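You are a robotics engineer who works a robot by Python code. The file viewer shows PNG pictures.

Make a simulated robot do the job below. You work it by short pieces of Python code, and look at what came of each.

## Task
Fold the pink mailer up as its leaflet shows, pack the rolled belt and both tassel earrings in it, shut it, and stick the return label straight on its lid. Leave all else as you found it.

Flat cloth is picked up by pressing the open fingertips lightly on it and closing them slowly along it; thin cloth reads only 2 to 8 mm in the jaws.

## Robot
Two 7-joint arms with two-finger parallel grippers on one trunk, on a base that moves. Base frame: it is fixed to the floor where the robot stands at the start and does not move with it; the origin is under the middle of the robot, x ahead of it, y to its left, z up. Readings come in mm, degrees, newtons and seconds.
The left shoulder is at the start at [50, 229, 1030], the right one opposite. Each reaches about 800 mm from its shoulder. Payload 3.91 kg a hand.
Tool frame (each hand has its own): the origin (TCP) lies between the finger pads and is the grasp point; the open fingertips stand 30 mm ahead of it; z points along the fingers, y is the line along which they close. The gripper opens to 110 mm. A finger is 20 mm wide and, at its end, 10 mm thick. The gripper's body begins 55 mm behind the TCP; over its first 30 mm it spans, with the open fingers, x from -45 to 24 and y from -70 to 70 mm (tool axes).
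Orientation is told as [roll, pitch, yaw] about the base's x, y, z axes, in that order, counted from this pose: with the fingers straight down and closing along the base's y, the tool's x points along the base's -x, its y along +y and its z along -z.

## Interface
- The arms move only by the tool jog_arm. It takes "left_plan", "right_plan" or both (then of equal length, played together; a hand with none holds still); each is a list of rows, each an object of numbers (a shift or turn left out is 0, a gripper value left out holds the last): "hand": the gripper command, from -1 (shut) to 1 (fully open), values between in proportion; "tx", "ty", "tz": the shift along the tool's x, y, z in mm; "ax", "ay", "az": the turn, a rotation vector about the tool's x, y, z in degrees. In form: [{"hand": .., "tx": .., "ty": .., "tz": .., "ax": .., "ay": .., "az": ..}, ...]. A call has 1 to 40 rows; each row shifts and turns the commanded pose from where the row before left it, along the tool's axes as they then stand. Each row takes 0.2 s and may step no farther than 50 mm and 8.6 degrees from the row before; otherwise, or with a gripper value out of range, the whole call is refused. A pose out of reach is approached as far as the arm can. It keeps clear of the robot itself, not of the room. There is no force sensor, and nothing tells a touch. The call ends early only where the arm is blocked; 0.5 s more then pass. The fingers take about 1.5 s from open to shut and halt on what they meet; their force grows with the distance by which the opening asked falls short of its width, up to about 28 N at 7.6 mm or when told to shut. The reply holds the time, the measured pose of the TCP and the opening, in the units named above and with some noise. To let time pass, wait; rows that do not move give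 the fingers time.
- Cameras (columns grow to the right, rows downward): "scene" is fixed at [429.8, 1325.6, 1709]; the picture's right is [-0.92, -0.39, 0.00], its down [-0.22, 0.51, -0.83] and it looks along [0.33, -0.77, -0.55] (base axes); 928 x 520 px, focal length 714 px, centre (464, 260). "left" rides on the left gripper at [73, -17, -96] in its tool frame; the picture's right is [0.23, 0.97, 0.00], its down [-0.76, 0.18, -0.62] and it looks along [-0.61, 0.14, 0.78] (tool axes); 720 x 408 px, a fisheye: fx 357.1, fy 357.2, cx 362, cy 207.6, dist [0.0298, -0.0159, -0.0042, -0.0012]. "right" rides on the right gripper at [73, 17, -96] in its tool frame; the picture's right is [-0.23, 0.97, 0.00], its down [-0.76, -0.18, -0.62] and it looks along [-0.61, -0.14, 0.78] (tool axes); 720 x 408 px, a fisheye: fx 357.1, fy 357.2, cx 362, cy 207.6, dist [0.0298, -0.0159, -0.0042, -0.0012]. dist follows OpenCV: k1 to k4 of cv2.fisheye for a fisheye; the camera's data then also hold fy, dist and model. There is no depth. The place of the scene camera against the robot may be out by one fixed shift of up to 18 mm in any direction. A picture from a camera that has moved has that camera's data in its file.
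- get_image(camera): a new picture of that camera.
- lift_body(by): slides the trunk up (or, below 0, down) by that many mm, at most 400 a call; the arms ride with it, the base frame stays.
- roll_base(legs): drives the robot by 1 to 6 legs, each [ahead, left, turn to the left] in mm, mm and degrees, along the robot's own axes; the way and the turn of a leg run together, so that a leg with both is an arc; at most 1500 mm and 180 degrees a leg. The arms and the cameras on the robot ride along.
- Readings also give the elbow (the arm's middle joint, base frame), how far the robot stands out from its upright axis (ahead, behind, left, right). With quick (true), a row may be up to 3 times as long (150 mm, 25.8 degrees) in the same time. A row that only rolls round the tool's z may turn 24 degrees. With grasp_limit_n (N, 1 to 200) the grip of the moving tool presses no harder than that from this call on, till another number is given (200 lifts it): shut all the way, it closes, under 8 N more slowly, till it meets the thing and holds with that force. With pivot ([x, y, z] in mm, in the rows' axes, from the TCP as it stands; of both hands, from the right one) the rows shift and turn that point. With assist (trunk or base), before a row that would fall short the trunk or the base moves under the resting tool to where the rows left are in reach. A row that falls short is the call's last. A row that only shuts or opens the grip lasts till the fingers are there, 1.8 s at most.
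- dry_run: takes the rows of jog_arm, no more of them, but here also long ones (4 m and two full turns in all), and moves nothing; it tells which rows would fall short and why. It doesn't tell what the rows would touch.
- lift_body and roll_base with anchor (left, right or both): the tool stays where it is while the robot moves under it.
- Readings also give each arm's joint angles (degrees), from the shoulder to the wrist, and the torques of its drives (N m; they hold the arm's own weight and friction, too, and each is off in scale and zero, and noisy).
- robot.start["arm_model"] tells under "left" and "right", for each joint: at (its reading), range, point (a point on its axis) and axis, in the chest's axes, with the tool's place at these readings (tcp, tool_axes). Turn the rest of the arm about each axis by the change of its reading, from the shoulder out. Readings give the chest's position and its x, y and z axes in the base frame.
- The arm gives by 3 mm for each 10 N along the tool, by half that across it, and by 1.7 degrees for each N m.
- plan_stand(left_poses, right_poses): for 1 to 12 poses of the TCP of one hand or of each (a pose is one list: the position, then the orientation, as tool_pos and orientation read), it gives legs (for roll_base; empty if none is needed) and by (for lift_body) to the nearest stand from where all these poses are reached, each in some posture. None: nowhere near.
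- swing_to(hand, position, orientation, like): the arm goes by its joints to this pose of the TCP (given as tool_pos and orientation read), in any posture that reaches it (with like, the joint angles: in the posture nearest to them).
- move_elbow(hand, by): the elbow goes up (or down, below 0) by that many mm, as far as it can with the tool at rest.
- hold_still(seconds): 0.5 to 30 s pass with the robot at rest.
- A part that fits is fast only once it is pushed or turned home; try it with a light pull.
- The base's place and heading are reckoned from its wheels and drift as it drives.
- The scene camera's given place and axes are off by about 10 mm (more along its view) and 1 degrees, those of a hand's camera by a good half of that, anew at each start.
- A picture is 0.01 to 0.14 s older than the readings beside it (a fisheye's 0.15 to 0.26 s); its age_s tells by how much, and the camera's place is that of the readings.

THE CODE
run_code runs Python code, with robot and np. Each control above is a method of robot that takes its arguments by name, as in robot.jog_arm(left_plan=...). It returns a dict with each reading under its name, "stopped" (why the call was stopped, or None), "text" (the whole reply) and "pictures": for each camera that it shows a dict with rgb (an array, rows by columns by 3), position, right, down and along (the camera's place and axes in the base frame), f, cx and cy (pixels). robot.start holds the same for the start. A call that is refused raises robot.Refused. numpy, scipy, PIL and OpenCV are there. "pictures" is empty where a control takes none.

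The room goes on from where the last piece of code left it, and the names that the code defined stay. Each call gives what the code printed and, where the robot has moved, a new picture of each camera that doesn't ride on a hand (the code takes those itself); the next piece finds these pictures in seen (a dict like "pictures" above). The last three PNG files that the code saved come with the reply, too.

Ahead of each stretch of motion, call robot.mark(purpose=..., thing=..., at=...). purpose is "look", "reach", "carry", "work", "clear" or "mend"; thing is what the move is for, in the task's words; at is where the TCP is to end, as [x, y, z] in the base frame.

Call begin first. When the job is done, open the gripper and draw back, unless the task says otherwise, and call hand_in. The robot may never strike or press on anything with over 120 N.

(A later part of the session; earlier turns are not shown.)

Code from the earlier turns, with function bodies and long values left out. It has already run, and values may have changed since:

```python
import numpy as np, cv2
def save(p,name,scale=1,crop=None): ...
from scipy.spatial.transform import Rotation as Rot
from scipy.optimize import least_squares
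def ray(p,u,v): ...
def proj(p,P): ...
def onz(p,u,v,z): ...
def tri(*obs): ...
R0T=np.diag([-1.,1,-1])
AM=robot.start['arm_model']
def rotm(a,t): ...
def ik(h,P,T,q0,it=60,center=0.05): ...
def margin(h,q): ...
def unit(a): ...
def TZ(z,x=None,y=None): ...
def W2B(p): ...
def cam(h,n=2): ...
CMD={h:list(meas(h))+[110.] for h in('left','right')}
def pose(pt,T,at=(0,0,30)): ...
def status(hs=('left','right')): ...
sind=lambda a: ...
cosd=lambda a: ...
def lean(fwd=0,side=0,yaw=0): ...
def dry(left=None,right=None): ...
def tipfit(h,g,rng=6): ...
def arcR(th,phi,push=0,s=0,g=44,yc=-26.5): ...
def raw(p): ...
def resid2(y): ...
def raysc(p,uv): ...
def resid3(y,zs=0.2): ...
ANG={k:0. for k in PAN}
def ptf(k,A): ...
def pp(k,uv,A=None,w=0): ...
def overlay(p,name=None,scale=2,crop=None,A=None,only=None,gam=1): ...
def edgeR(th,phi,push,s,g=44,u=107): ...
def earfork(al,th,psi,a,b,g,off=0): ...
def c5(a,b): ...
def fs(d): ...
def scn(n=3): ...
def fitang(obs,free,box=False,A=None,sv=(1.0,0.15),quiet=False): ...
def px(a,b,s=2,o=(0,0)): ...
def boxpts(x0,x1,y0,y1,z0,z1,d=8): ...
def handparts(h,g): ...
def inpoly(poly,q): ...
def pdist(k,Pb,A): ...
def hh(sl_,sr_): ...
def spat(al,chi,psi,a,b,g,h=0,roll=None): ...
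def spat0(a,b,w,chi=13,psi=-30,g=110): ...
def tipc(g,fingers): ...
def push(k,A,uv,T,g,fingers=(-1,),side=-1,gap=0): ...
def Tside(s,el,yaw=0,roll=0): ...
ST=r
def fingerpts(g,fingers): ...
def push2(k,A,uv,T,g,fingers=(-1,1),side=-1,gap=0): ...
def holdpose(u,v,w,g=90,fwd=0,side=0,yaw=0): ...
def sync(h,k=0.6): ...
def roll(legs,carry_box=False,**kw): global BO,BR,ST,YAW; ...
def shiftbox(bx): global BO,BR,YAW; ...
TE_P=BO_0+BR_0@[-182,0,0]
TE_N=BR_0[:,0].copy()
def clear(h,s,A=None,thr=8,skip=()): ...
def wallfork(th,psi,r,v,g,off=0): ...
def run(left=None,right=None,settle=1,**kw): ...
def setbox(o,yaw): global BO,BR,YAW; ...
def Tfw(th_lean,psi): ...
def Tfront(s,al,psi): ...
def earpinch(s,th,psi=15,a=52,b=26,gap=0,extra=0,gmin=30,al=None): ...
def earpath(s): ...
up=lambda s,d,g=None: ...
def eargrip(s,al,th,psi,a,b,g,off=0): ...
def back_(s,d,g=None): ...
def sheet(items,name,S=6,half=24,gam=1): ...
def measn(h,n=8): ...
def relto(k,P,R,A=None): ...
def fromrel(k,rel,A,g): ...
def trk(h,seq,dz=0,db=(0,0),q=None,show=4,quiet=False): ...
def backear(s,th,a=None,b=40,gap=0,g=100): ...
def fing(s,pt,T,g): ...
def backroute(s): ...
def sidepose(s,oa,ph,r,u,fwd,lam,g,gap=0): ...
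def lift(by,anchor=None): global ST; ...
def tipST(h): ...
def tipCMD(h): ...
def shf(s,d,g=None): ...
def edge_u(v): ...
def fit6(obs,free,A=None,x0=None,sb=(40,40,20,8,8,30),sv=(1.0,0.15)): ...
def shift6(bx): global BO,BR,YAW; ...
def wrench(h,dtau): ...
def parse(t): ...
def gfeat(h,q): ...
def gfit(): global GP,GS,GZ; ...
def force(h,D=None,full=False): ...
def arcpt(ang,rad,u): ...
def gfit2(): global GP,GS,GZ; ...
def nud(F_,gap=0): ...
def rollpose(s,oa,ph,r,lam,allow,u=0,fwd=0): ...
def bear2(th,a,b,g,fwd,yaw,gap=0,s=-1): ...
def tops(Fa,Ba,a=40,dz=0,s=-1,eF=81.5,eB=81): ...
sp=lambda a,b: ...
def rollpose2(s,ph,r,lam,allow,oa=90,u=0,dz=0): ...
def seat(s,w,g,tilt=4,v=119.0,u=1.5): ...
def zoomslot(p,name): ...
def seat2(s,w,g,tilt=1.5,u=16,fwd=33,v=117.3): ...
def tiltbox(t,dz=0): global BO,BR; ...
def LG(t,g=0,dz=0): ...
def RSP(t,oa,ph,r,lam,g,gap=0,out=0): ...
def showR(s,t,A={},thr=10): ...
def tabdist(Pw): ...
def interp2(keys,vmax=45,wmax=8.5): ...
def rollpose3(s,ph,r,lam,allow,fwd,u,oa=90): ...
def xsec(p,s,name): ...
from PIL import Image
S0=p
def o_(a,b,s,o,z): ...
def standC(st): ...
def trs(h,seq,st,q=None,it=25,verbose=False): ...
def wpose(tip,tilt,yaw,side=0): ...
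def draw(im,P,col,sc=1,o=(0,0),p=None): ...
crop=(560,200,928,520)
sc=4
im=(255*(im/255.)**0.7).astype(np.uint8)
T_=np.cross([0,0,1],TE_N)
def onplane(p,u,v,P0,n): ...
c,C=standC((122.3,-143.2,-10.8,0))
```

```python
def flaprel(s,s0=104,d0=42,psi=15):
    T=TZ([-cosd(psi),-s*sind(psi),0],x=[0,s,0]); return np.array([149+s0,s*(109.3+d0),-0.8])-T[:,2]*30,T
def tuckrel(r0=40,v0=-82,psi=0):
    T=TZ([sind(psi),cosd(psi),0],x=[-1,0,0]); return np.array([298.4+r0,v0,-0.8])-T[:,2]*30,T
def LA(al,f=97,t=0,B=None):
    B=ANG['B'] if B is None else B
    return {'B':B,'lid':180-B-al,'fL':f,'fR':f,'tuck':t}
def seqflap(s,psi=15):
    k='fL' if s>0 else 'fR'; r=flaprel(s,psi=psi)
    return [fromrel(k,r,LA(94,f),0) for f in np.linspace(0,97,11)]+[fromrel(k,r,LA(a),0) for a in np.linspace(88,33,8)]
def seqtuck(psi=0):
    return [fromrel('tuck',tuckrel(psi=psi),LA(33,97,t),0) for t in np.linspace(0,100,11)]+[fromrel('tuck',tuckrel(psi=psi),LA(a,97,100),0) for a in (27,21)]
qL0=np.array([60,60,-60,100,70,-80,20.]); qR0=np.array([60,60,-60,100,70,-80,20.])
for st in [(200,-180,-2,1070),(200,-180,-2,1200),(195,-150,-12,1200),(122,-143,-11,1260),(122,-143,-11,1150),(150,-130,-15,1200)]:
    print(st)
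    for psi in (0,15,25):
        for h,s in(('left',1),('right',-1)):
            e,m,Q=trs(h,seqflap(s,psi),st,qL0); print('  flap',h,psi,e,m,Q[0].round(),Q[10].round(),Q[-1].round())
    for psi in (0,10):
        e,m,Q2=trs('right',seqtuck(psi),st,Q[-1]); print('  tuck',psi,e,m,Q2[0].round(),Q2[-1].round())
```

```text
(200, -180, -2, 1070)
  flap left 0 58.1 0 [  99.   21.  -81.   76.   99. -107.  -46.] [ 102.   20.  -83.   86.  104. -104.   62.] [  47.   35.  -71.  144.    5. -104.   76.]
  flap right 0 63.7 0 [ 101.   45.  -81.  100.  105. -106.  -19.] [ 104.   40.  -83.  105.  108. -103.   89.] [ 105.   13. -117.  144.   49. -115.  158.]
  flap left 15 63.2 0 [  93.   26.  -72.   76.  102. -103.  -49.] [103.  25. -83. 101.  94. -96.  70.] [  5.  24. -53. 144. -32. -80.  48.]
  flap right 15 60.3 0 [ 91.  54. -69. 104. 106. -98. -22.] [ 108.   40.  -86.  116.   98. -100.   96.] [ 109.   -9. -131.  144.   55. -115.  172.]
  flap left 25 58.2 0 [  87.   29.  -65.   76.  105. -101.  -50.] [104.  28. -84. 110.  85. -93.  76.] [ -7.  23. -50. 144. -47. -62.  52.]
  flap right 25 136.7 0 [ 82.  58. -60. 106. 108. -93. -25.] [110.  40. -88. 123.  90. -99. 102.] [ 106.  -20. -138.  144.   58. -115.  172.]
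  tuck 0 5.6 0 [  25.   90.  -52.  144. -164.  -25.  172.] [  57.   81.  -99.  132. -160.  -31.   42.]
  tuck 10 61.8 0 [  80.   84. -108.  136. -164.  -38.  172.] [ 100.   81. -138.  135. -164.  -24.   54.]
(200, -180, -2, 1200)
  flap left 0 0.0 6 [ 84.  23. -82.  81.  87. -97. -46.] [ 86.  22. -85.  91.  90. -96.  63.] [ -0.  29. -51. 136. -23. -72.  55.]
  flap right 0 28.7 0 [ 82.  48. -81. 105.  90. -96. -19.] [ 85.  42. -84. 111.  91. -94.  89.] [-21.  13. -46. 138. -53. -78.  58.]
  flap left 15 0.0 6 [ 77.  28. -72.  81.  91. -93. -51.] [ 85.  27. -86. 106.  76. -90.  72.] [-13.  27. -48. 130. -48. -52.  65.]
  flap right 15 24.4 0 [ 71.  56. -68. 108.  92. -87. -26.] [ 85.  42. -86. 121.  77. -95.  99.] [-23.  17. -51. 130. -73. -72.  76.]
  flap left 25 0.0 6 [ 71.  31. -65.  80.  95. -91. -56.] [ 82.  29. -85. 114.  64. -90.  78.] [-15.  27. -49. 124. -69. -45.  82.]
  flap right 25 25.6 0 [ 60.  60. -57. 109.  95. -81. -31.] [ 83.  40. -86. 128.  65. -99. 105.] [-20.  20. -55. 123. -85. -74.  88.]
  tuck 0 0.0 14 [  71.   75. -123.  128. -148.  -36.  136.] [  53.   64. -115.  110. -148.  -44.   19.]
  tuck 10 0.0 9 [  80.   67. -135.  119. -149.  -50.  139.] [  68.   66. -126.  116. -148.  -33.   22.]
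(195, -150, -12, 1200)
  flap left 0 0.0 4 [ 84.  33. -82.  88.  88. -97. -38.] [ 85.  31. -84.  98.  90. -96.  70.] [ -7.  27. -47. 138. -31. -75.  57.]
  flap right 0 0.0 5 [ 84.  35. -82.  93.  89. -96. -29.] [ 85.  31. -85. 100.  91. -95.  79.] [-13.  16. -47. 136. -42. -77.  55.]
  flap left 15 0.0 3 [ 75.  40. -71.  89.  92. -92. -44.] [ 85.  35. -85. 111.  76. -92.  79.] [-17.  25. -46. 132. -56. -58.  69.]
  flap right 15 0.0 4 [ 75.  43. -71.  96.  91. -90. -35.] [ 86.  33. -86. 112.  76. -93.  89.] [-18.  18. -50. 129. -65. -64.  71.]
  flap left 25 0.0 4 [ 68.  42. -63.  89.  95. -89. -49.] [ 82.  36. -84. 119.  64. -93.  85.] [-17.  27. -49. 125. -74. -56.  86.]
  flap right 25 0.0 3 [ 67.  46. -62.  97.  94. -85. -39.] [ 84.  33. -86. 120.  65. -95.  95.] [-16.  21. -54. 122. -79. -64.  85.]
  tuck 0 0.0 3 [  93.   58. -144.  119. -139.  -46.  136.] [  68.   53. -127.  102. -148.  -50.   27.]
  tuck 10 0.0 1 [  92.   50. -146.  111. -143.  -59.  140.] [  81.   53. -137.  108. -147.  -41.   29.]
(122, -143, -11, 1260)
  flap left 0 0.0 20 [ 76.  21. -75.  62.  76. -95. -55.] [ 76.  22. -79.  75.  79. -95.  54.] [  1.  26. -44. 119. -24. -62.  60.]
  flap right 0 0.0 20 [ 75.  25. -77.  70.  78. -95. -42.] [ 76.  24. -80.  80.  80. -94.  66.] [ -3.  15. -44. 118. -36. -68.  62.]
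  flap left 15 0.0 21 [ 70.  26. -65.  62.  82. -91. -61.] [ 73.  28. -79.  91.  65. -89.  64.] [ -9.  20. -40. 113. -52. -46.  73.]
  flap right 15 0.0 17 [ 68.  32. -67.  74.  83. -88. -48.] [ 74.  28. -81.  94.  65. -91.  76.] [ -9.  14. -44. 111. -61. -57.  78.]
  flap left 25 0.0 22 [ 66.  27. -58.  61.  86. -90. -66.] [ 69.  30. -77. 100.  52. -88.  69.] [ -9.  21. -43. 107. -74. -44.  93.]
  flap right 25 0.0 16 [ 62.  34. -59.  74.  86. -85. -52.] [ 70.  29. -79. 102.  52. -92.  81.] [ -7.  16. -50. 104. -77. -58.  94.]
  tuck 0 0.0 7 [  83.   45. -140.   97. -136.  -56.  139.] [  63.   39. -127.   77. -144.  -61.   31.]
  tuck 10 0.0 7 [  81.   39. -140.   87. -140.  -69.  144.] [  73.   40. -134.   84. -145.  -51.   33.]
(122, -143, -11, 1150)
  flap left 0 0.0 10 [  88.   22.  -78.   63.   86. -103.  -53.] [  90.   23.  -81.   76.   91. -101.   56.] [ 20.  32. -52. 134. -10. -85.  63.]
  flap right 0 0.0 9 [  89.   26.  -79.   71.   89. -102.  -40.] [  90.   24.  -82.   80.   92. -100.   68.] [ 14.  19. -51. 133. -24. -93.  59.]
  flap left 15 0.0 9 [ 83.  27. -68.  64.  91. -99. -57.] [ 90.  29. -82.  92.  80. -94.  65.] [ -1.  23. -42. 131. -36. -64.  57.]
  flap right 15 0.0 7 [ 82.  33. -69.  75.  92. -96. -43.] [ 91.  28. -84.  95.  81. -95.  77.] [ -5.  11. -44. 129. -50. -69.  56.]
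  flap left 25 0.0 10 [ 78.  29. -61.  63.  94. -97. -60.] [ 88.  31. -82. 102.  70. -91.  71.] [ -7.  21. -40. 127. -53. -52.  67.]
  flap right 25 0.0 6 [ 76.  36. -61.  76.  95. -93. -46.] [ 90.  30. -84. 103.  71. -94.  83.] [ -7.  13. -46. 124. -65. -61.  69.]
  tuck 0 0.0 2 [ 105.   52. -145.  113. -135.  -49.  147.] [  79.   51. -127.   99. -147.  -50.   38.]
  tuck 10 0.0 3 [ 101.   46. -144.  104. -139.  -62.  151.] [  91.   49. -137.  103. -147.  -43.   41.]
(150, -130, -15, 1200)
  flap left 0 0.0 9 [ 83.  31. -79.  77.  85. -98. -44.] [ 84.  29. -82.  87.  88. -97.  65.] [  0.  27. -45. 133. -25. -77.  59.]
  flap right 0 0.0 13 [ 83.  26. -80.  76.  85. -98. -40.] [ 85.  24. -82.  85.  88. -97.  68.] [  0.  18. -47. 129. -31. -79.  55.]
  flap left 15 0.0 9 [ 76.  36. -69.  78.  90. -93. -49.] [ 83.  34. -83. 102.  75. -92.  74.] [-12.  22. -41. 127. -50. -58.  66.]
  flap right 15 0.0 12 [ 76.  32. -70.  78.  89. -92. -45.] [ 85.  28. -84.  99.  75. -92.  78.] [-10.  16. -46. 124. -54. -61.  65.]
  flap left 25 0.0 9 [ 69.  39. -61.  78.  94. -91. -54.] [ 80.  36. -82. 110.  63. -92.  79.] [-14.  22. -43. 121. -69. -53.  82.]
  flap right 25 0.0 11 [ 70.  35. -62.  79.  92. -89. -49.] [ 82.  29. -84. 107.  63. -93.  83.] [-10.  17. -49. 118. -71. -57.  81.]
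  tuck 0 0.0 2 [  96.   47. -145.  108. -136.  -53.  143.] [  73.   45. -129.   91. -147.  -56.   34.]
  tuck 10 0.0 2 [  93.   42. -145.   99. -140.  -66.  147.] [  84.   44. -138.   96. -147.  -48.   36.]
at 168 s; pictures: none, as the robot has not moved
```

```python
f=lambda a,b,z: onz(S0,(a+.5)/2-.5,(b+.5)/2-.5,z)
print('rack foot',f(1085,260,798),f(1148,272,798),f(1278,172,798),'tray',f(1480,212,800),f(1345,322,800))
print('table back right',f(1075,264,798))
print('leaflet foot',f(1050,565,798),f(825,793,798),f(662,720,798))
a=f(1050,565,798); b=f(825,793,798); d=unit(b-a)
for (x,y,P0) in ((935,313,a),(667,497,b)): print('top',onplane(S0,x/2,y/2,P0,d))
save(S0,'/tmp/a.png',6,(520,10,760,190))
for st in [(250,-180,0,1260),(255,-180,2,1260),(265,-185,0,1260),(270,-180,-3,1260)]:
    print(st,'edge',-(np.r_[st[:2],800]-TE_P)@TE_N)
    for tilt in (20,25,30,35):
        e,m,Q=trs('right',[wpose((934,-519,800),tilt,18)],st); print('  E2',tilt,e,m,Q[0].round())
    for tilt in (0,12):
        e,m,Q=trs('left',[wpose((678,421,800),tilt,-31)],st); print('  E1',tilt,e,m,Q[0].round())
    e,m,Q=trs('left',[wpose((669,200,803),10,0)],st); print('  belt',e,m,Q[0].round())
    for h,v in(('left',45),('right',-50)):
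        e,m,Q=trs(h,[pose((15,v,w),lean(15)) for w in (120,60,4)],st); print('  in box',h,e,m,Q[0].round(),Q[-1].round())
```

```text
rack foot [1002.4 -693.3  798. ] [ 899.4 -685.6  798. ] [  798.2 -1188.5   798. ] tray [  449.9 -1119.    800. ] [ 592.5 -617.4  800. ]
table back right [1012.2 -673.   798. ]
leaflet foot [795.5 101.3 798. ] [870.9 505.3 798. ] [1055.7  476.5  798. ]
top [ 940.    74.3 1060.4]
top [1016.1  478.2 1059. ]
(250, -180, 0, 1260) edge 249.68964426287812
  E2 20 30.5 20 [ 58.  20. -50.  22.  62. -53. -25.]
  E2 25 13.4 0 [ 64.  13. -36.   2.  59. -45. -42.]
  E2 30 0.0 7 [ 59.  16. -25.   9.  53. -43. -43.]
  E2 35 0.0 23 [ 50.  21. -28.  25.  58. -42. -38.]
  E1 0 0.0 41 [ 36.  56. -39.  43.  69. -72. -53.]
  E1 12 0.0 45 [ 25.  58. -25.  47.  77. -67. -60.]
  belt 0.0 47 [ 26.  64. -54.  97.  57. -62.  31.]
  in box left 0.0 23 [ 61.  18. -88. 115.  47. -92.  79.] [ 36.  17. -78. 102.  25. -86.  63.]
  in box right 0.0 12 [  51.   33.  -80.  129.   42. -103.  102.] [ 22.  28. -66. 114.  17. -94.  83.]
(255, -180, 2, 1260) edge 244.77689384253054
  E2 20 13.7 0 [ 64.  14. -36.   2.  55. -50. -38.]
  E2 25 0.0 15 [ 56.  19. -31.  17.  53. -50. -34.]
  E2 30 0.0 27 [ 50.  24. -32.  29.  56. -47. -31.]
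  E2 35 0.0 33 [ 45.  26. -31.  35.  59. -43. -31.]
  E1 0 0.0 40 [ 39.  53. -41.  42.  68. -73. -53.]
  E1 12 0.0 45 [ 28.  56. -27.  47.  75. -67. -60.]
  belt 0.0 48 [ 28.  62. -54.  96.  56. -63.  30.]
  in box left 0.0 23 [ 62.  16. -89. 114.  48. -92.  79.] [ 36.  15. -79. 101.  25. -86.  62.]
  in box right 0.0 11 [  49.   35.  -79.  131.   41. -104.  104.] [ 20.  30. -65. 116.  15. -95.  84.]
(265, -185, 0, 1260) edge 234.0214019764084
  E2 20 6.9 0 [ 64.  12. -33.   2.  51. -49. -37.]
  E2 25 0.0 21 [ 54.  19. -34.  23.  53. -51. -30.]
  E2 30 0.0 30 [ 49.  23. -35.  32.  56. -48. -28.]
  E2 35 0.0 36 [ 45.  25. -34.  38.  58. -43. -28.]
  E1 0 0.0 44 [ 33.  58. -39.  47.  71. -71. -52.]
  E1 12 0.0 48 [ 21.  60. -24.  50.  79. -66. -60.]
  belt 0.0 45 [ 24.  66. -53.  99.  57. -60.  32.]
  in box left 0.0 22 [ 60.  19. -89. 118.  47. -93.  81.] [ 34.  18. -78. 105.  23. -87.  63.]
  in box right 0.0 10 [  50.   32.  -81.  131.   41. -105.  104.] [ 19.  28. -66. 116.  14. -96.  83.]
(270, -180, -3, 1260) edge 230.03864258148784
  E2 20 20.7 20 [ 57.  17. -44.  22.  55. -54. -26.]
  E2 25 1.8 6 [ 61.  12. -26.   8.  47. -47. -39.]
  E2 30 0.0 23 [ 52.  18. -34.  25.  55. -47. -33.]
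  E2 35 0.0 31 [ 48.  21. -33.  33.  58. -43. -32.]
  E1 0 0.0 47 [ 24.  64. -37.  53.  76. -68. -49.]
  E1 12 0.0 52 [ 10.  65. -19.  55.  84. -63. -58.]
  belt 0.0 42 [ 20.  71. -52. 102.  57. -57.  36.]
  in box left 0.0 20 [ 60.  21. -88. 121.  46. -95.  84.] [ 32.  20. -77. 107.  22. -88.  66.]
  in box right 0.0 10 [  51.   30.  -82.  130.   41. -105.  103.] [ 21.  26. -67. 115.  14. -96.  82.]
at 168 s; pictures: a.png
```

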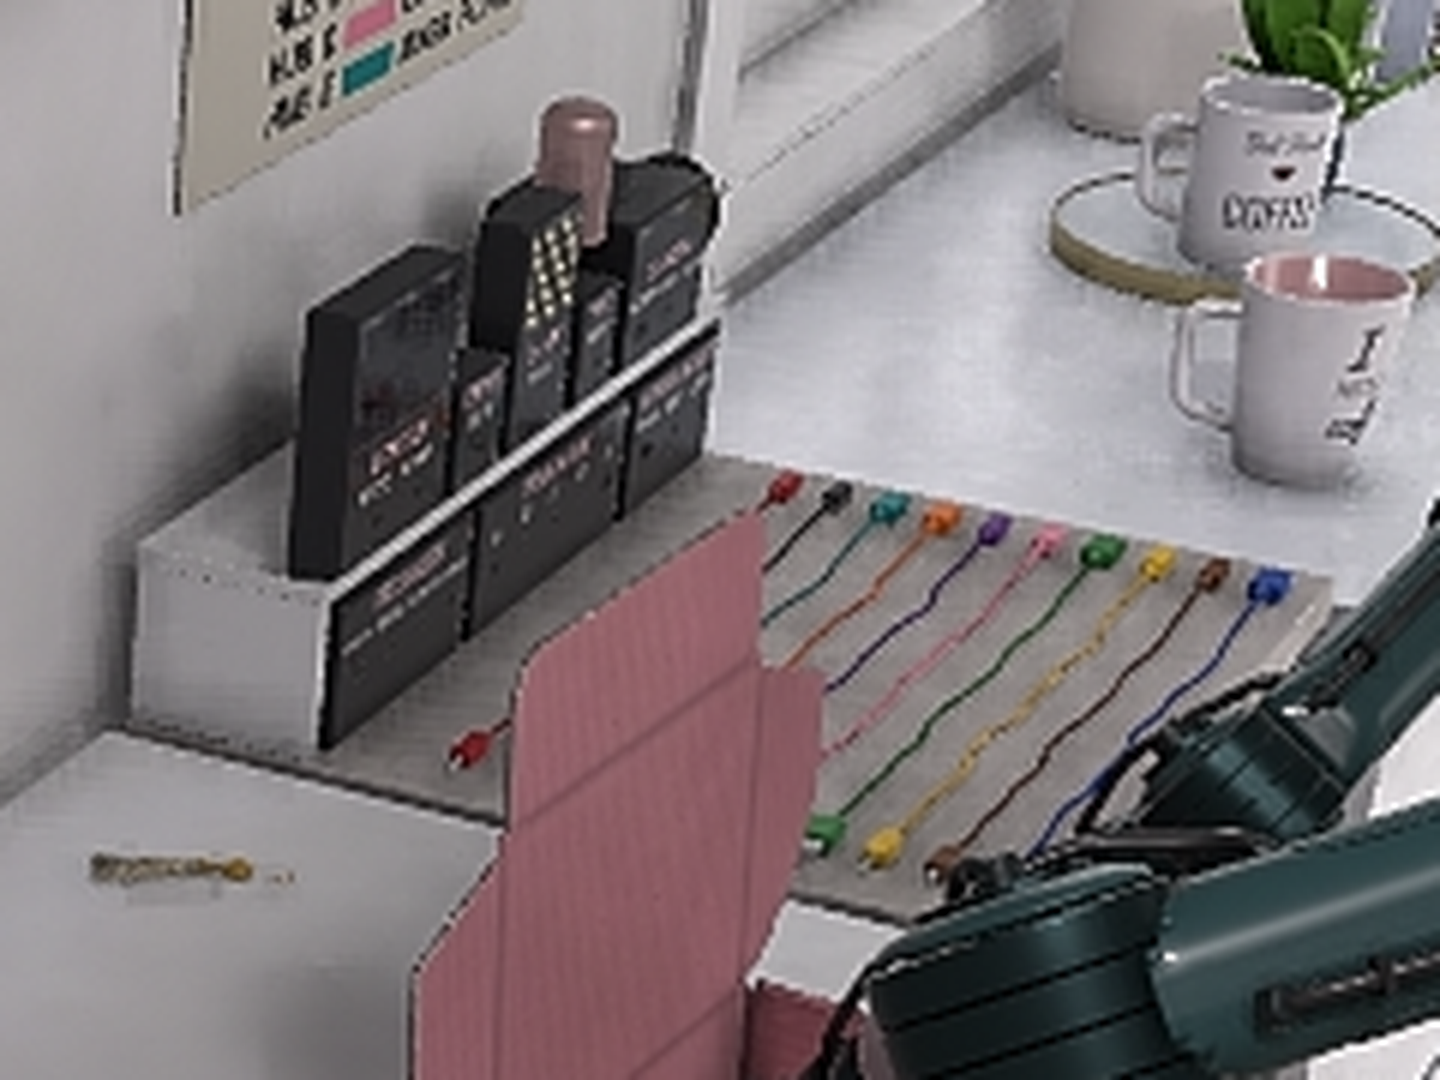

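```python
from scipy.spatial.transform import Slerp
def flow(h,wps,n=None,start=None,vmax=42,wmax=7.5,blend=0.35,ease=True):
    "rounded path through waypoints (P,R,g); returns n rows"
    K=[tuple(start or CMD[h])]+[tuple(w[:3]) for w in wps]
    D=[]
    for a,b in zip(K[:-1],K[1:]):
        rv=Rot.from_matrix(a[1].T@b[1]).as_rotvec(); c=max(np.linalg.norm(b[0]-a[0])/vmax,np.degrees(np.linalg.norm(rv))/wmax,0.3); m=max(2,int(c*20))
        for t in np.arange(m)/m: D.append((a[0]+(b[0]-a[0])*t,a[1]@Rot.from_rotvec(rv*t).as_matrix(),a[2]+(b[2]-a[2])*t))
    D.append(K[-1]); N=len(D); W=int(blend*40); S=[]
    for i in range(N):
        w=min(W,i,N-1-i); sl=D[i-w:i+w+1]
        S.append((np.mean([d[0] for d in sl],0),Rot.from_matrix(np.array([d[1] for d in sl])).mean().as_matrix(),float(np.mean([d[2] for d in sl]))))
    n0=int(np.ceil(N/20))+(1 if ease else 0); n=max(n or 0,n0)
    wt=np.ones(n)
    if ease and n>2: wt[0]=0.6; wt[-1]=0.45
    idx=np.round(np.cumsum(wt)/wt.sum()*(N-1)).astype(int)
    return [S[i] for i in idx]
def along(h,d,g=None,s=None):
    s=s or CMD[h]; return (s[0]+s[1][:,2]*d,s[1],s[2] if g is None else g)
def preroll(s,st):
    a=np.array(ST['robot x, y, heading']); Rz=rotm([0,0,1],a[2]-st[2])
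    return (Rz@(s[0]-[st[0],st[1],0])+[a[0],a[1],0],Rz@s[1],s[2])
def legto(st):
    a=np.array(ST['robot x, y, heading']); dth=st[2]-a[2]; d=rotm([0,0,1],-(a[2]+dth/2))@[st[0]-a[0],st[1]-a[1],0]
    k=1 if abs(dth)<1e-3 else np.radians(dth/2)/sind(dth/2); return [float(d[0]*k),float(d[1]*k),float(dth)]
def chk(h,seq,A=None,thr=8,skip=(),start=None):
    pv=tuple(start or CMD[h])
    for i,s in enumerate(seq):
        mid=((pv[0]+s[0])/2,Rot.from_matrix(np.array([pv[1],s[1]])).mean().as_matrix(),(pv[2]+s[2])/2); pv=s
        for t,x in((i-.5,mid),(i,s)):
            c=clear(h,x,A,thr,skip)
            if c: print(h,t,c)
STF=(265,-185,0,1260)
hovL=(*wpose((650,200,895),12,5),110); gR=wpose((936,-518,805),26,18); hovR=(gR[0]-gR[1][:,2]*95,gR[1],45)
pL=preroll(hovL,STF); pR=preroll(hovR,STF)
sl=[along('left',-85),(*pose((-45,200,115),lean(22,0,6)),60),pL]; sr=[along('right',-85),(*pose((-20,-240,115),lean(30,0,10)),35),pR]
n=max(len(flow('left',sl)),len(flow('right',sr))); L=flow('left',sl,n); R_=flow('right',sr,n); print(n)
chk('left',L); chk('right',R_); print(trk('left',L,quiet=True),trk('right',R_,quiet=True)); dry(L,R_); print(legto(STF))
print([tuple(W2B(s[0]+s[1][:,2]*30).round()) for s in L])
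```

```text
12
left -0.5 f+/oL 7, f+/sL 7
left 0 f+/oL 7, f+/sL 7
left 0.5 f+/oL 7, f+/sL 7
left 1 f+/oL 7, f+/sL 7
left 1.5 f-/sL 6, f-/iL 5
right -0.5 f+/sR 8, f+/iR 7
right 0 f+/sR 8, f+/iR 7
right 0.5 f+/sR 7, f+/iR 7
right 1 f+/sR 7, f+/iR 6
((0, 23), array([ 25. ,  78.9, -48.6, 115.7,  61.7, -65.1,  43.2])) ((0, 18), array([ 48. ,  40.9, -45.5,  64.4,  60. , -62.5,  -7. ]))
every row is in reach
[146.21678900634663, -28.227003658135867, 10.8]
[(np.float64(6.0), np.float64(117.0), np.float64(40.0)), (np.float64(-12.0), np.float64(117.0), np.float64(67.0)), (np.float64(-27.0), np.float64(125.0), np.float64(91.0)), (np.float64(-36.0), np.float64(148.0), np.float64(103.0)), (np.float64(-41.0), np.float64(179.0), np.float64(110.0)), (np.float64(-49.0), np.float64(210.0), np.float64(113.0)), (np.float64(-60.0), np.float64(239.0), np.float64(110.0)), (np.float64(-73.0), np.float64(271.0), np.float64(107.0)), (np.float64(-84.0), np.float64(300.0), np.float64(103.0)), (np.float64(-96.0), np.float64(330.0), np.float64(100.0)), (np.float64(-107.0), np.float64(359.0), np.float64(96.0)), (np.float64(-113.0), np.float64(373.0), np.float64(95.0))]
at 168 s; pictures: scene
```

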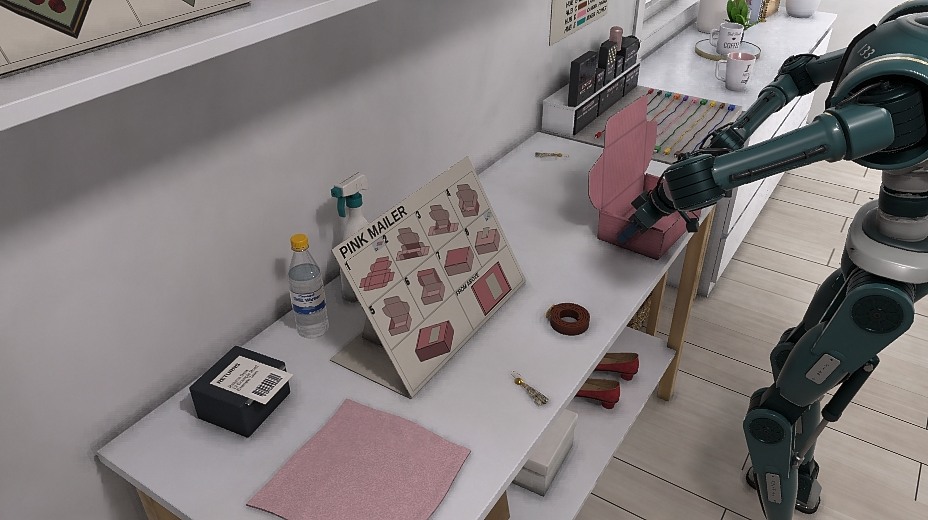

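```python
sl=[along('left',-105),(*pose((-52,200,122),lean(22,0,6)),60),pL]; sr=[along('right',-105),(*pose((-25,-240,120),lean(30,0,10)),35),pR]
n=max(len(flow('left',sl)),len(flow('right',sr))); L=flow('left',sl,n); R_=flow('right',sr,n)
robot.mark(purpose='reach',thing='rolled belt (left hand) and tassel earring (right hand)',at=[float(x) for x in hovL[0]])
r=run(L,R_,settle=0)
if not r['stopped']:
    r=roll([legto(STF)]); print(r['time_s'],r['chest position'])
    pl=cam('left'); pr=cam('right'); save(pl,'/tmp/l.png',2); save(pr,'/tmp/r.png',2)
```

```text
TEXT: ["left joints allow a turn about the tool's z of: [220.0, -120.0]", "right joints allow a turn about the tool's z of: [170.0, -170.0]"]
t 171.4
left tip [-113.2  371.9   93.1] dev [-0.8 -1.2 -1.5] rot [ 0.1 -0.5 -0.1] open 110.0 q [  77.   81. -106.  116.   64.  -56.   49.] tq [5.55, 2.5, 6.01, 1.73, -0.03, -0.04, 0.07]
right tip [ 190.7 -336.5   88.8] dev [ 1.8  0.1 -1.1] rot [0.1 0.1 0.3] open 44.2 q [ 71.  47. -92.  63.  86. -44.  -2.] tq [14.21, 2.69, 4.93, 0.41, -0.04, 0.53, 0.0]
stopped in leg 1: the robot was blocked (the scanner: something stands in the base's way); the commanded pose is now the measured one [ 122.3 -143.2  -10.8] [ 225.4 -177.6   -2.3]
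left tip [-69.5 414.9  93. ] dev [-0.6  0.1 -1.6] rot [ 0.2 -0.6 -0.2] open 110.0 q [  77.   81. -106.  116.   64.  -56.   49.] tq [5.0, 2.82, 5.78, 1.68, 0.05, 0.05, 0.03]
right tip [ 334.1 -239.6   88.4] dev [ 0.1  3.1 -1.6] rot [0.1 0.1 0.2] open 44.2 q [ 71.  47. -92.  63.  86. -44.  -1.] tq [13.99, 2.16, 5.45, 0.13, 0.0, 0.44, -0.01]
176.9 [226.5, -174.9, 1264.8]
at 177 s; pictures: scene, l.png, r.png
```

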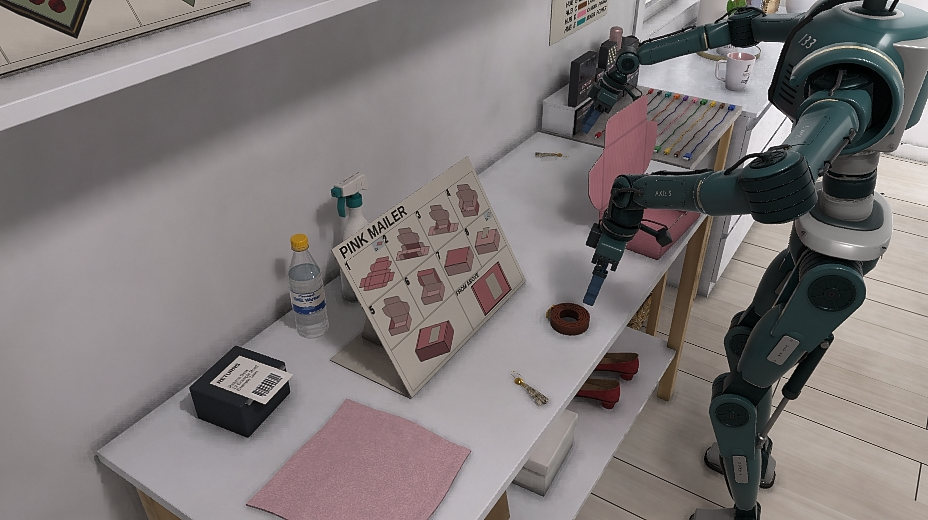

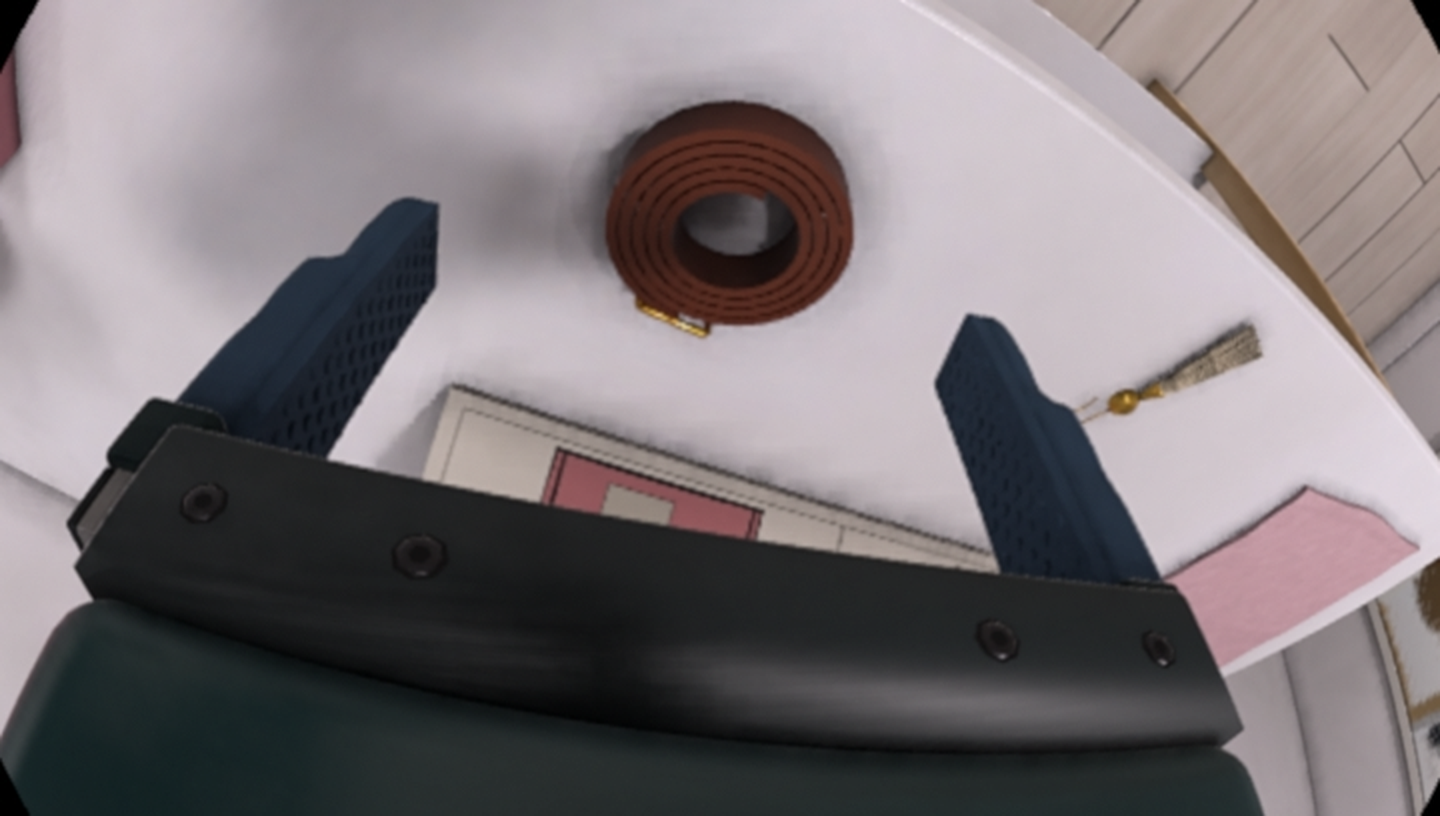

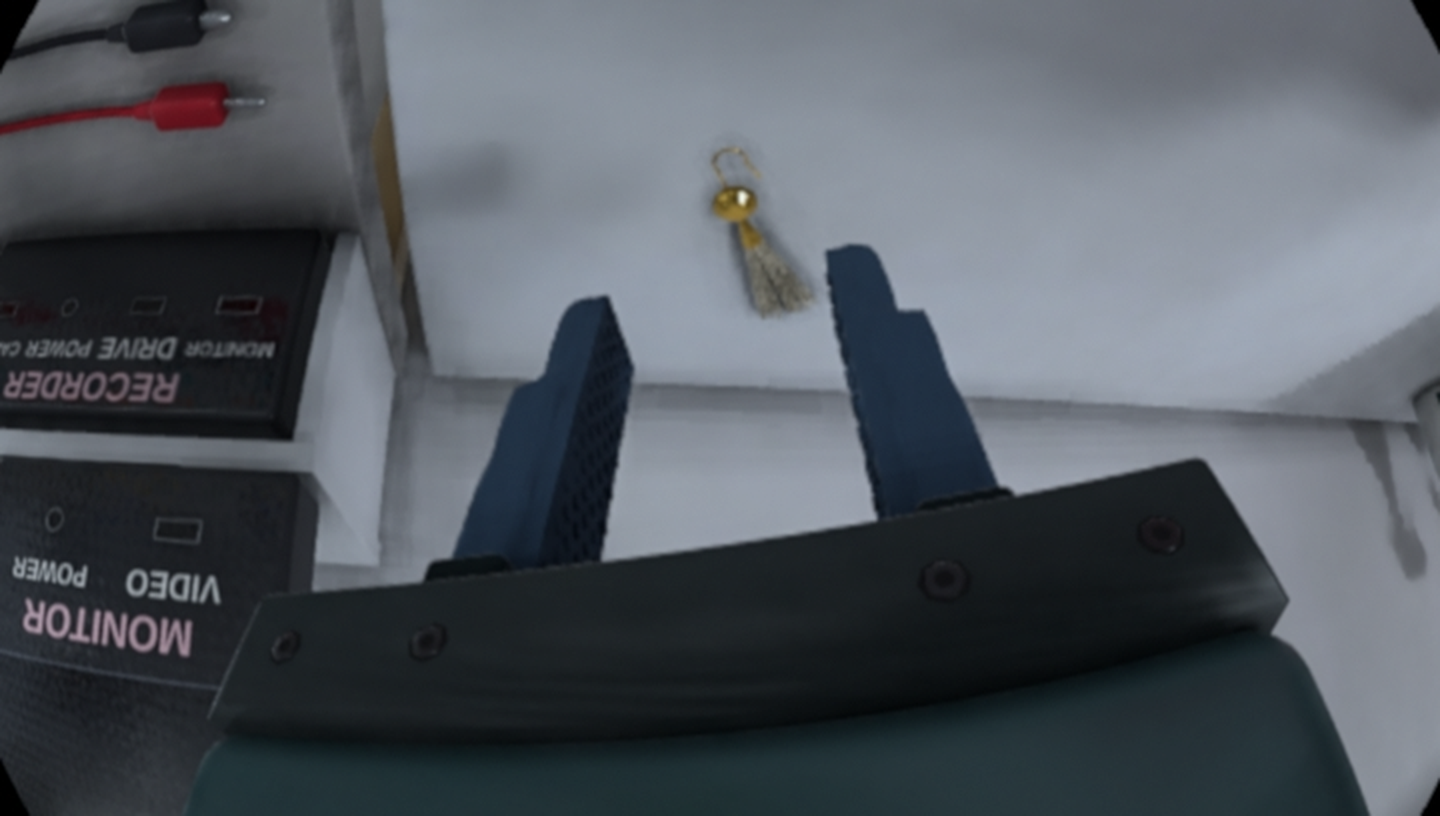

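```python
sync('left',1); sync('right',1)
PL1,PR1=pl,pr
def o2(p,a,b,z): q=px(a,b); return onz(p,q[0],q[1],z)
for hgt in (20,22):
    top=np.array([o2(pl,a,b,798.4+hgt) for a,b in[(607,225),(853,232),(735,324),(735,130),(650,155),(820,163),(640,292),(822,296)]])[:,:2]
    s=least_squares(lambda z:np.hypot(*(top-z[:2]).T)-z[2],[675,195,40]); print(hgt,s.x,s.fun)
bot=np.array([o2(pl,a,b,798.4) for a,b in[(735,101),(680,112),(790,114)]])[:,:2]; print(np.hypot(*(bot-s.x[:2]).T))
print('buckle',o2(pl,638,308,820),o2(pl,708,335,820))
print('E1 ball',o2(pl,1123,402,804),'cap',o2(pl,1152,392,803),'end',o2(pl,1255,342,803),o2(pl,1250,324,803),o2(pl,1263,357,803))
for z in (803,806): print('E2 ball',o2(pr,735,203,z),'cap',o2(pr,748,235,z),'end',o2(pr,787,308,z),o2(pr,760,316,z),o2(pr,813,298,z),'hook',o2(pr,733,148,z))
print(tri((pr,*px(735,203)),(S0,*px(485,210,14,(525,140)))),tri((pl,*px(1123,402)),(S0,*px(222,232,12,(500,362)))))
save(pr,'/tmp/r.png',8,(335,60,425,170)); save(pl,'/tmp/l.png',8,(530,150,650,220))
a=ST['robot x, y, heading']
for z in (1262,1200,1150,1100):
    st=(a[0],a[1],a[2],z)
    for tilt in (28,32,36):
        e,m,Q=trs('right',[wpose((936,-518,803),tilt,16)],st); print(z,'E2',tilt,e,m,Q[0].round())
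```

```text
20 [664.3 205.1  38.6] [ 0.7  0.2 -0.9 -0.1 -0.7  0.2  0.4  0.2]
22 [662.9 204.8  38.2] [ 0.6  0.2 -0.8 -0.1 -0.7  0.2  0.4  0.2]
[36.7 36.6 37.2]
buckle [701.8 182.5 820. ] [706.9 209.  820. ]
E1 ball [699.1 398.7 804. ] cap [689.1 409.5 803. ] end [643.3 438.  803. ] [636.2 426.4 803. ] [648.7 450.3 803. ]
E2 ball [ 902.3 -529.1  803. ] cap [ 919.6 -522.8  803. ] end [ 967.7 -501.1  803. ] [ 973.1 -512.2  803. ] [ 960.8 -491.   803. ] hook [ 876.4 -532.   803. ]
E2 ball [ 899.1 -529.7  806. ] cap [ 916.1 -523.5  806. ] end [ 963.4 -502.2  806. ] [ 968.7 -513.   806. ] [ 956.6 -492.2  806. ] hook [ 873.7 -532.5  806. ]
(array([ 900.9, -529.3,  804.1]), [0.2, 0.2]) (array([705.6, 403. , 801. ]), [3.2, 3.2])
1262 E2 28 50.5 21 [ 57.  19. -59.  23.  72. -43. -24.]
1262 E2 32 43.2 21 [ 56.  19. -55.  23.  72. -39. -28.]
1262 E2 36 36.6 21 [ 54.  19. -51.  23.  73. -36. -32.]
1200 E2 28 16.7 19 [ 62.  17. -39.  21.  54. -52. -27.]
1200 E2 32 1.7 6 [ 66.  13. -22.   8.  47. -46. -39.]
1200 E2 36 0.0 21 [ 58.  18. -30.  23.  54. -46. -33.]
1150 E2 28 0.0 20 [ 66.  17. -36.  22.  51. -58. -26.]
1150 E2 32 0.0 30 [ 61.  21. -37.  32.  54. -56. -23.]
1150 E2 36 0.0 36 [ 58.  24. -37.  38.  55. -53. -22.]
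1100 E2 28 0.0 31 [ 67.  22. -41.  33.  55. -65. -19.]
1100 E2 32 0.0 39 [ 64.  26. -41.  41.  56. -62. -17.]
1100 E2 36 0.0 44 [ 60.  28. -41.  46.  57. -59. -16.]
at 177 s; pictures: r.png, l.png
```

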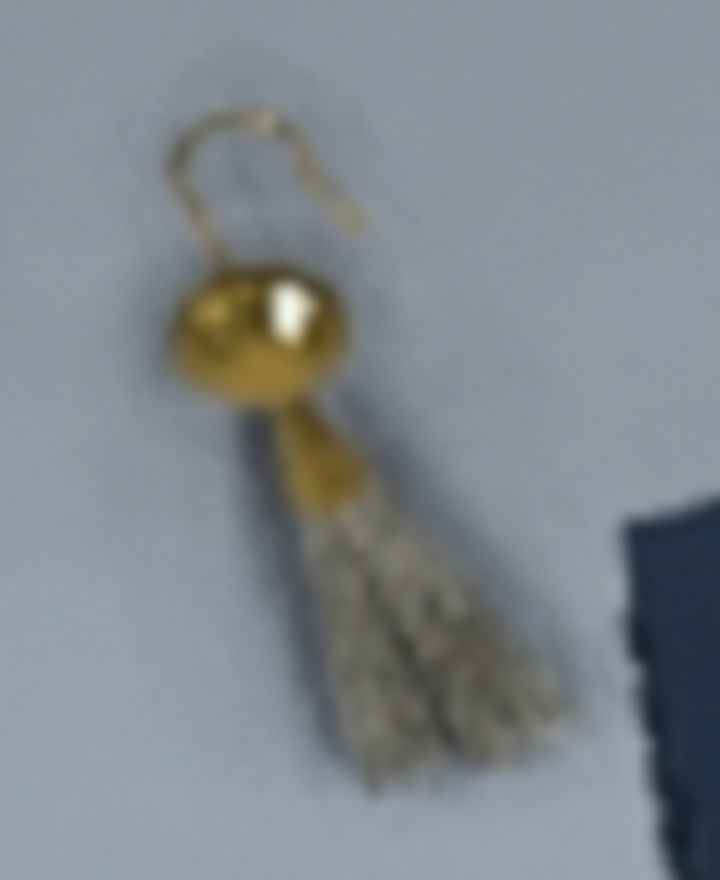

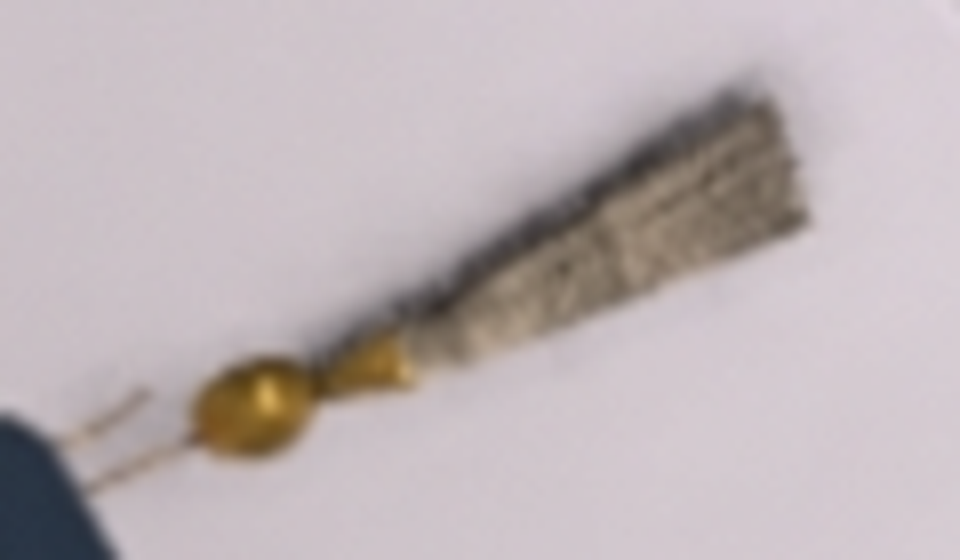

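```python
def gE(ball,yaw,tilt,z0=798.9,ahead=5):
    return wpose((ball[0]+ahead*cosd(yaw),ball[1]+ahead*sind(yaw),z0+10*sind(tilt)),tilt,yaw)
for z in (1180,1150,1120,1090):
    st=(a[0],a[1],a[2],z)
    for tilt in (10,14,18,22):
        e,m,Q=trs('right',[gE((901,-529.3),18,tilt)],st); print(z,'E2',tilt,e,m,Q[0].round())
print(ST['text'])
```

```text
1180 E2 10 36.1 21 [ 68.  18. -53.  23.  57. -71. -21.]
1180 E2 14 23.1 21 [ 66.  18. -44.  23.  52. -68. -23.]
1180 E2 18 4.6 2 [ 72.  12. -33.   4.  46. -60. -34.]
1180 E2 22 0.0 22 [ 63.  19. -38.  24.  52. -62. -27.]
1150 E2 10 28.2 21 [ 70.  18. -49.  23.  53. -75. -22.]
1150 E2 14 11.1 15 [ 70.  15. -38.  17.  46. -71. -27.]
1150 E2 18 0.0 18 [ 69.  17. -39.  20.  50. -68. -27.]
1150 E2 22 0.0 30 [ 64.  23. -42.  32.  55. -67. -22.]
1120 E2 10 21.7 21 [ 72.  18. -44.  23.  50. -78. -22.]
1120 E2 14 2.3 6 [ 77.  13. -40.   8.  49. -70. -30.]
1120 E2 18 0.0 26 [ 69.  21. -43.  28.  54. -72. -22.]
1120 E2 22 0.0 35 [ 65.  25. -44.  37.  57. -70. -19.]
1090 E2 10 13.1 0 [ 83.  10. -41.   2.  47. -75. -31.]
1090 E2 14 0.0 15 [ 76.  16. -41.  17.  50. -77. -26.]
1090 E2 18 0.0 30 [ 71.  23. -46.  32.  56. -76. -20.]
1090 E2 22 0.0 39 [ 68.  27. -47.  41.  59. -73. -17.]
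time_s: 176.9
left_tool_pos: [618.1, 191.5, 924.3]
left_orientation: [0.1, -12.7, 2.6]
left_gripper_width: 110.0
left_joint angles: [76.7, 81.0, -106.3, 115.9, 63.7, -56.0, 48.8]
left_joint torques: [5.0, 2.82, 5.78, 1.68, 0.05, 0.05, 0.03]
left_elbow: [364.0, 353.7, 1238.7]
right_tool_pos: [831.2, -551.0, 916.9]
right_orientation: [0.1, -26.1, 15.8]
right_gripper_width: 44.2
right_joint angles: [71.0, 46.9, -91.5, 63.1, 85.9, -44.4, -1.3]
right_joint torques: [13.99, 2.16, 5.45, 0.13, 0.0, 0.44, -0.01]
right_elbow: [473.2, -629.9, 1188.6]
trunk travel left (down, up): [-484.0, 19.0]
robot x, y, heading: [225.4, -177.6, -2.3]
stands out: [649.0, 295.0, 595.0, 501.0]
chest position: [226.5, -174.9, 1264.8]
chest axes: [[0.9992, -0.039, 0.0], [0.039, 0.9992, 0.0], [0.0, 0.0, 1.0]]
stopped in leg 1: the robot was blocked (the scanner: something stands in the base's way); the commanded pose is now the measured one
at 177 s; pictures: none, as the robot has not moved
```

```python
robot.mark(purpose='reach',thing='rolled belt (left hand) and tassel earring (right hand)',at=[664.,205.,833.])
r=lift(-130,anchor='both')
if not r['stopped']:
    sync('left',1); sync('right',1)
    gR=gE((901,-529.3),18,20); gL=wpose((666,205,804),12,0)
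    aR=(gR[0]-gR[1][:,2]*20,gR[1],36); aL=(gL[0]+[-3,0,26],gL[1],110)
    n=4; L=flow('left',[aL],n); R_=flow('right',[aR],n); n=max(len(L),len(R_))
    if dry(L,R_):
        r=run(L,R_,settle=2,quiet=True); status()
        pl=cam('left'); pr=cam('right'); save(pl,'/tmp/l.png',2); save(pr,'/tmp/r.png',2)
```

```text
None dz -131.0 t 179.5
left tip [-69.2 414.6  94.3] dev [ 0.6 -0.1  0.5] rot [-0.2  0.1 -0. ] open 110.0 q [ 90.  88. -95. 124.  79. -77.  42.] tq [3.76, 0.44, 5.93, 0.44, -0.05, 0.15, 0.09]
right tip [ 334.1 -240.6   89.1] dev [-0.6 -0.2  0.1] rot [-0.1  0.   0. ] open 44.2 q [ 84.  53. -89.  73.  87. -59.   3.] tq [13.14, 0.75, 6.02, -0.22, -0.04, 0.54, -0.04]
every row is in reach
TEXT: ["left joints allow a turn about the tool's z of: [210.0, -130.0]", "right joints allow a turn about the tool's z of: [180.0, -150.0]"]
left tip [-37.6 437.9  26.1] dev [-1.   0.6 -3.4] rot [-0.2  0.1 -0. ] open 110.0 q [ 83.  81. -99. 112.  76. -66.  36.] tq [5.6, 2.19, 6.63, 1.13, 0.05, 0.06, 0.05]
right tip [ 383.9 -210.5   19.6] dev [-0.1 -0.8 -1.1] rot [0.1 0.1 0.1] open 36.3 q [ 78.  31. -87.  39.  92. -61. -15.] tq [16.29, 1.35, 3.9, 0.18, 0.05, 0.41, 0.03]
at 181 s; pictures: scene, l.png, r.png
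```

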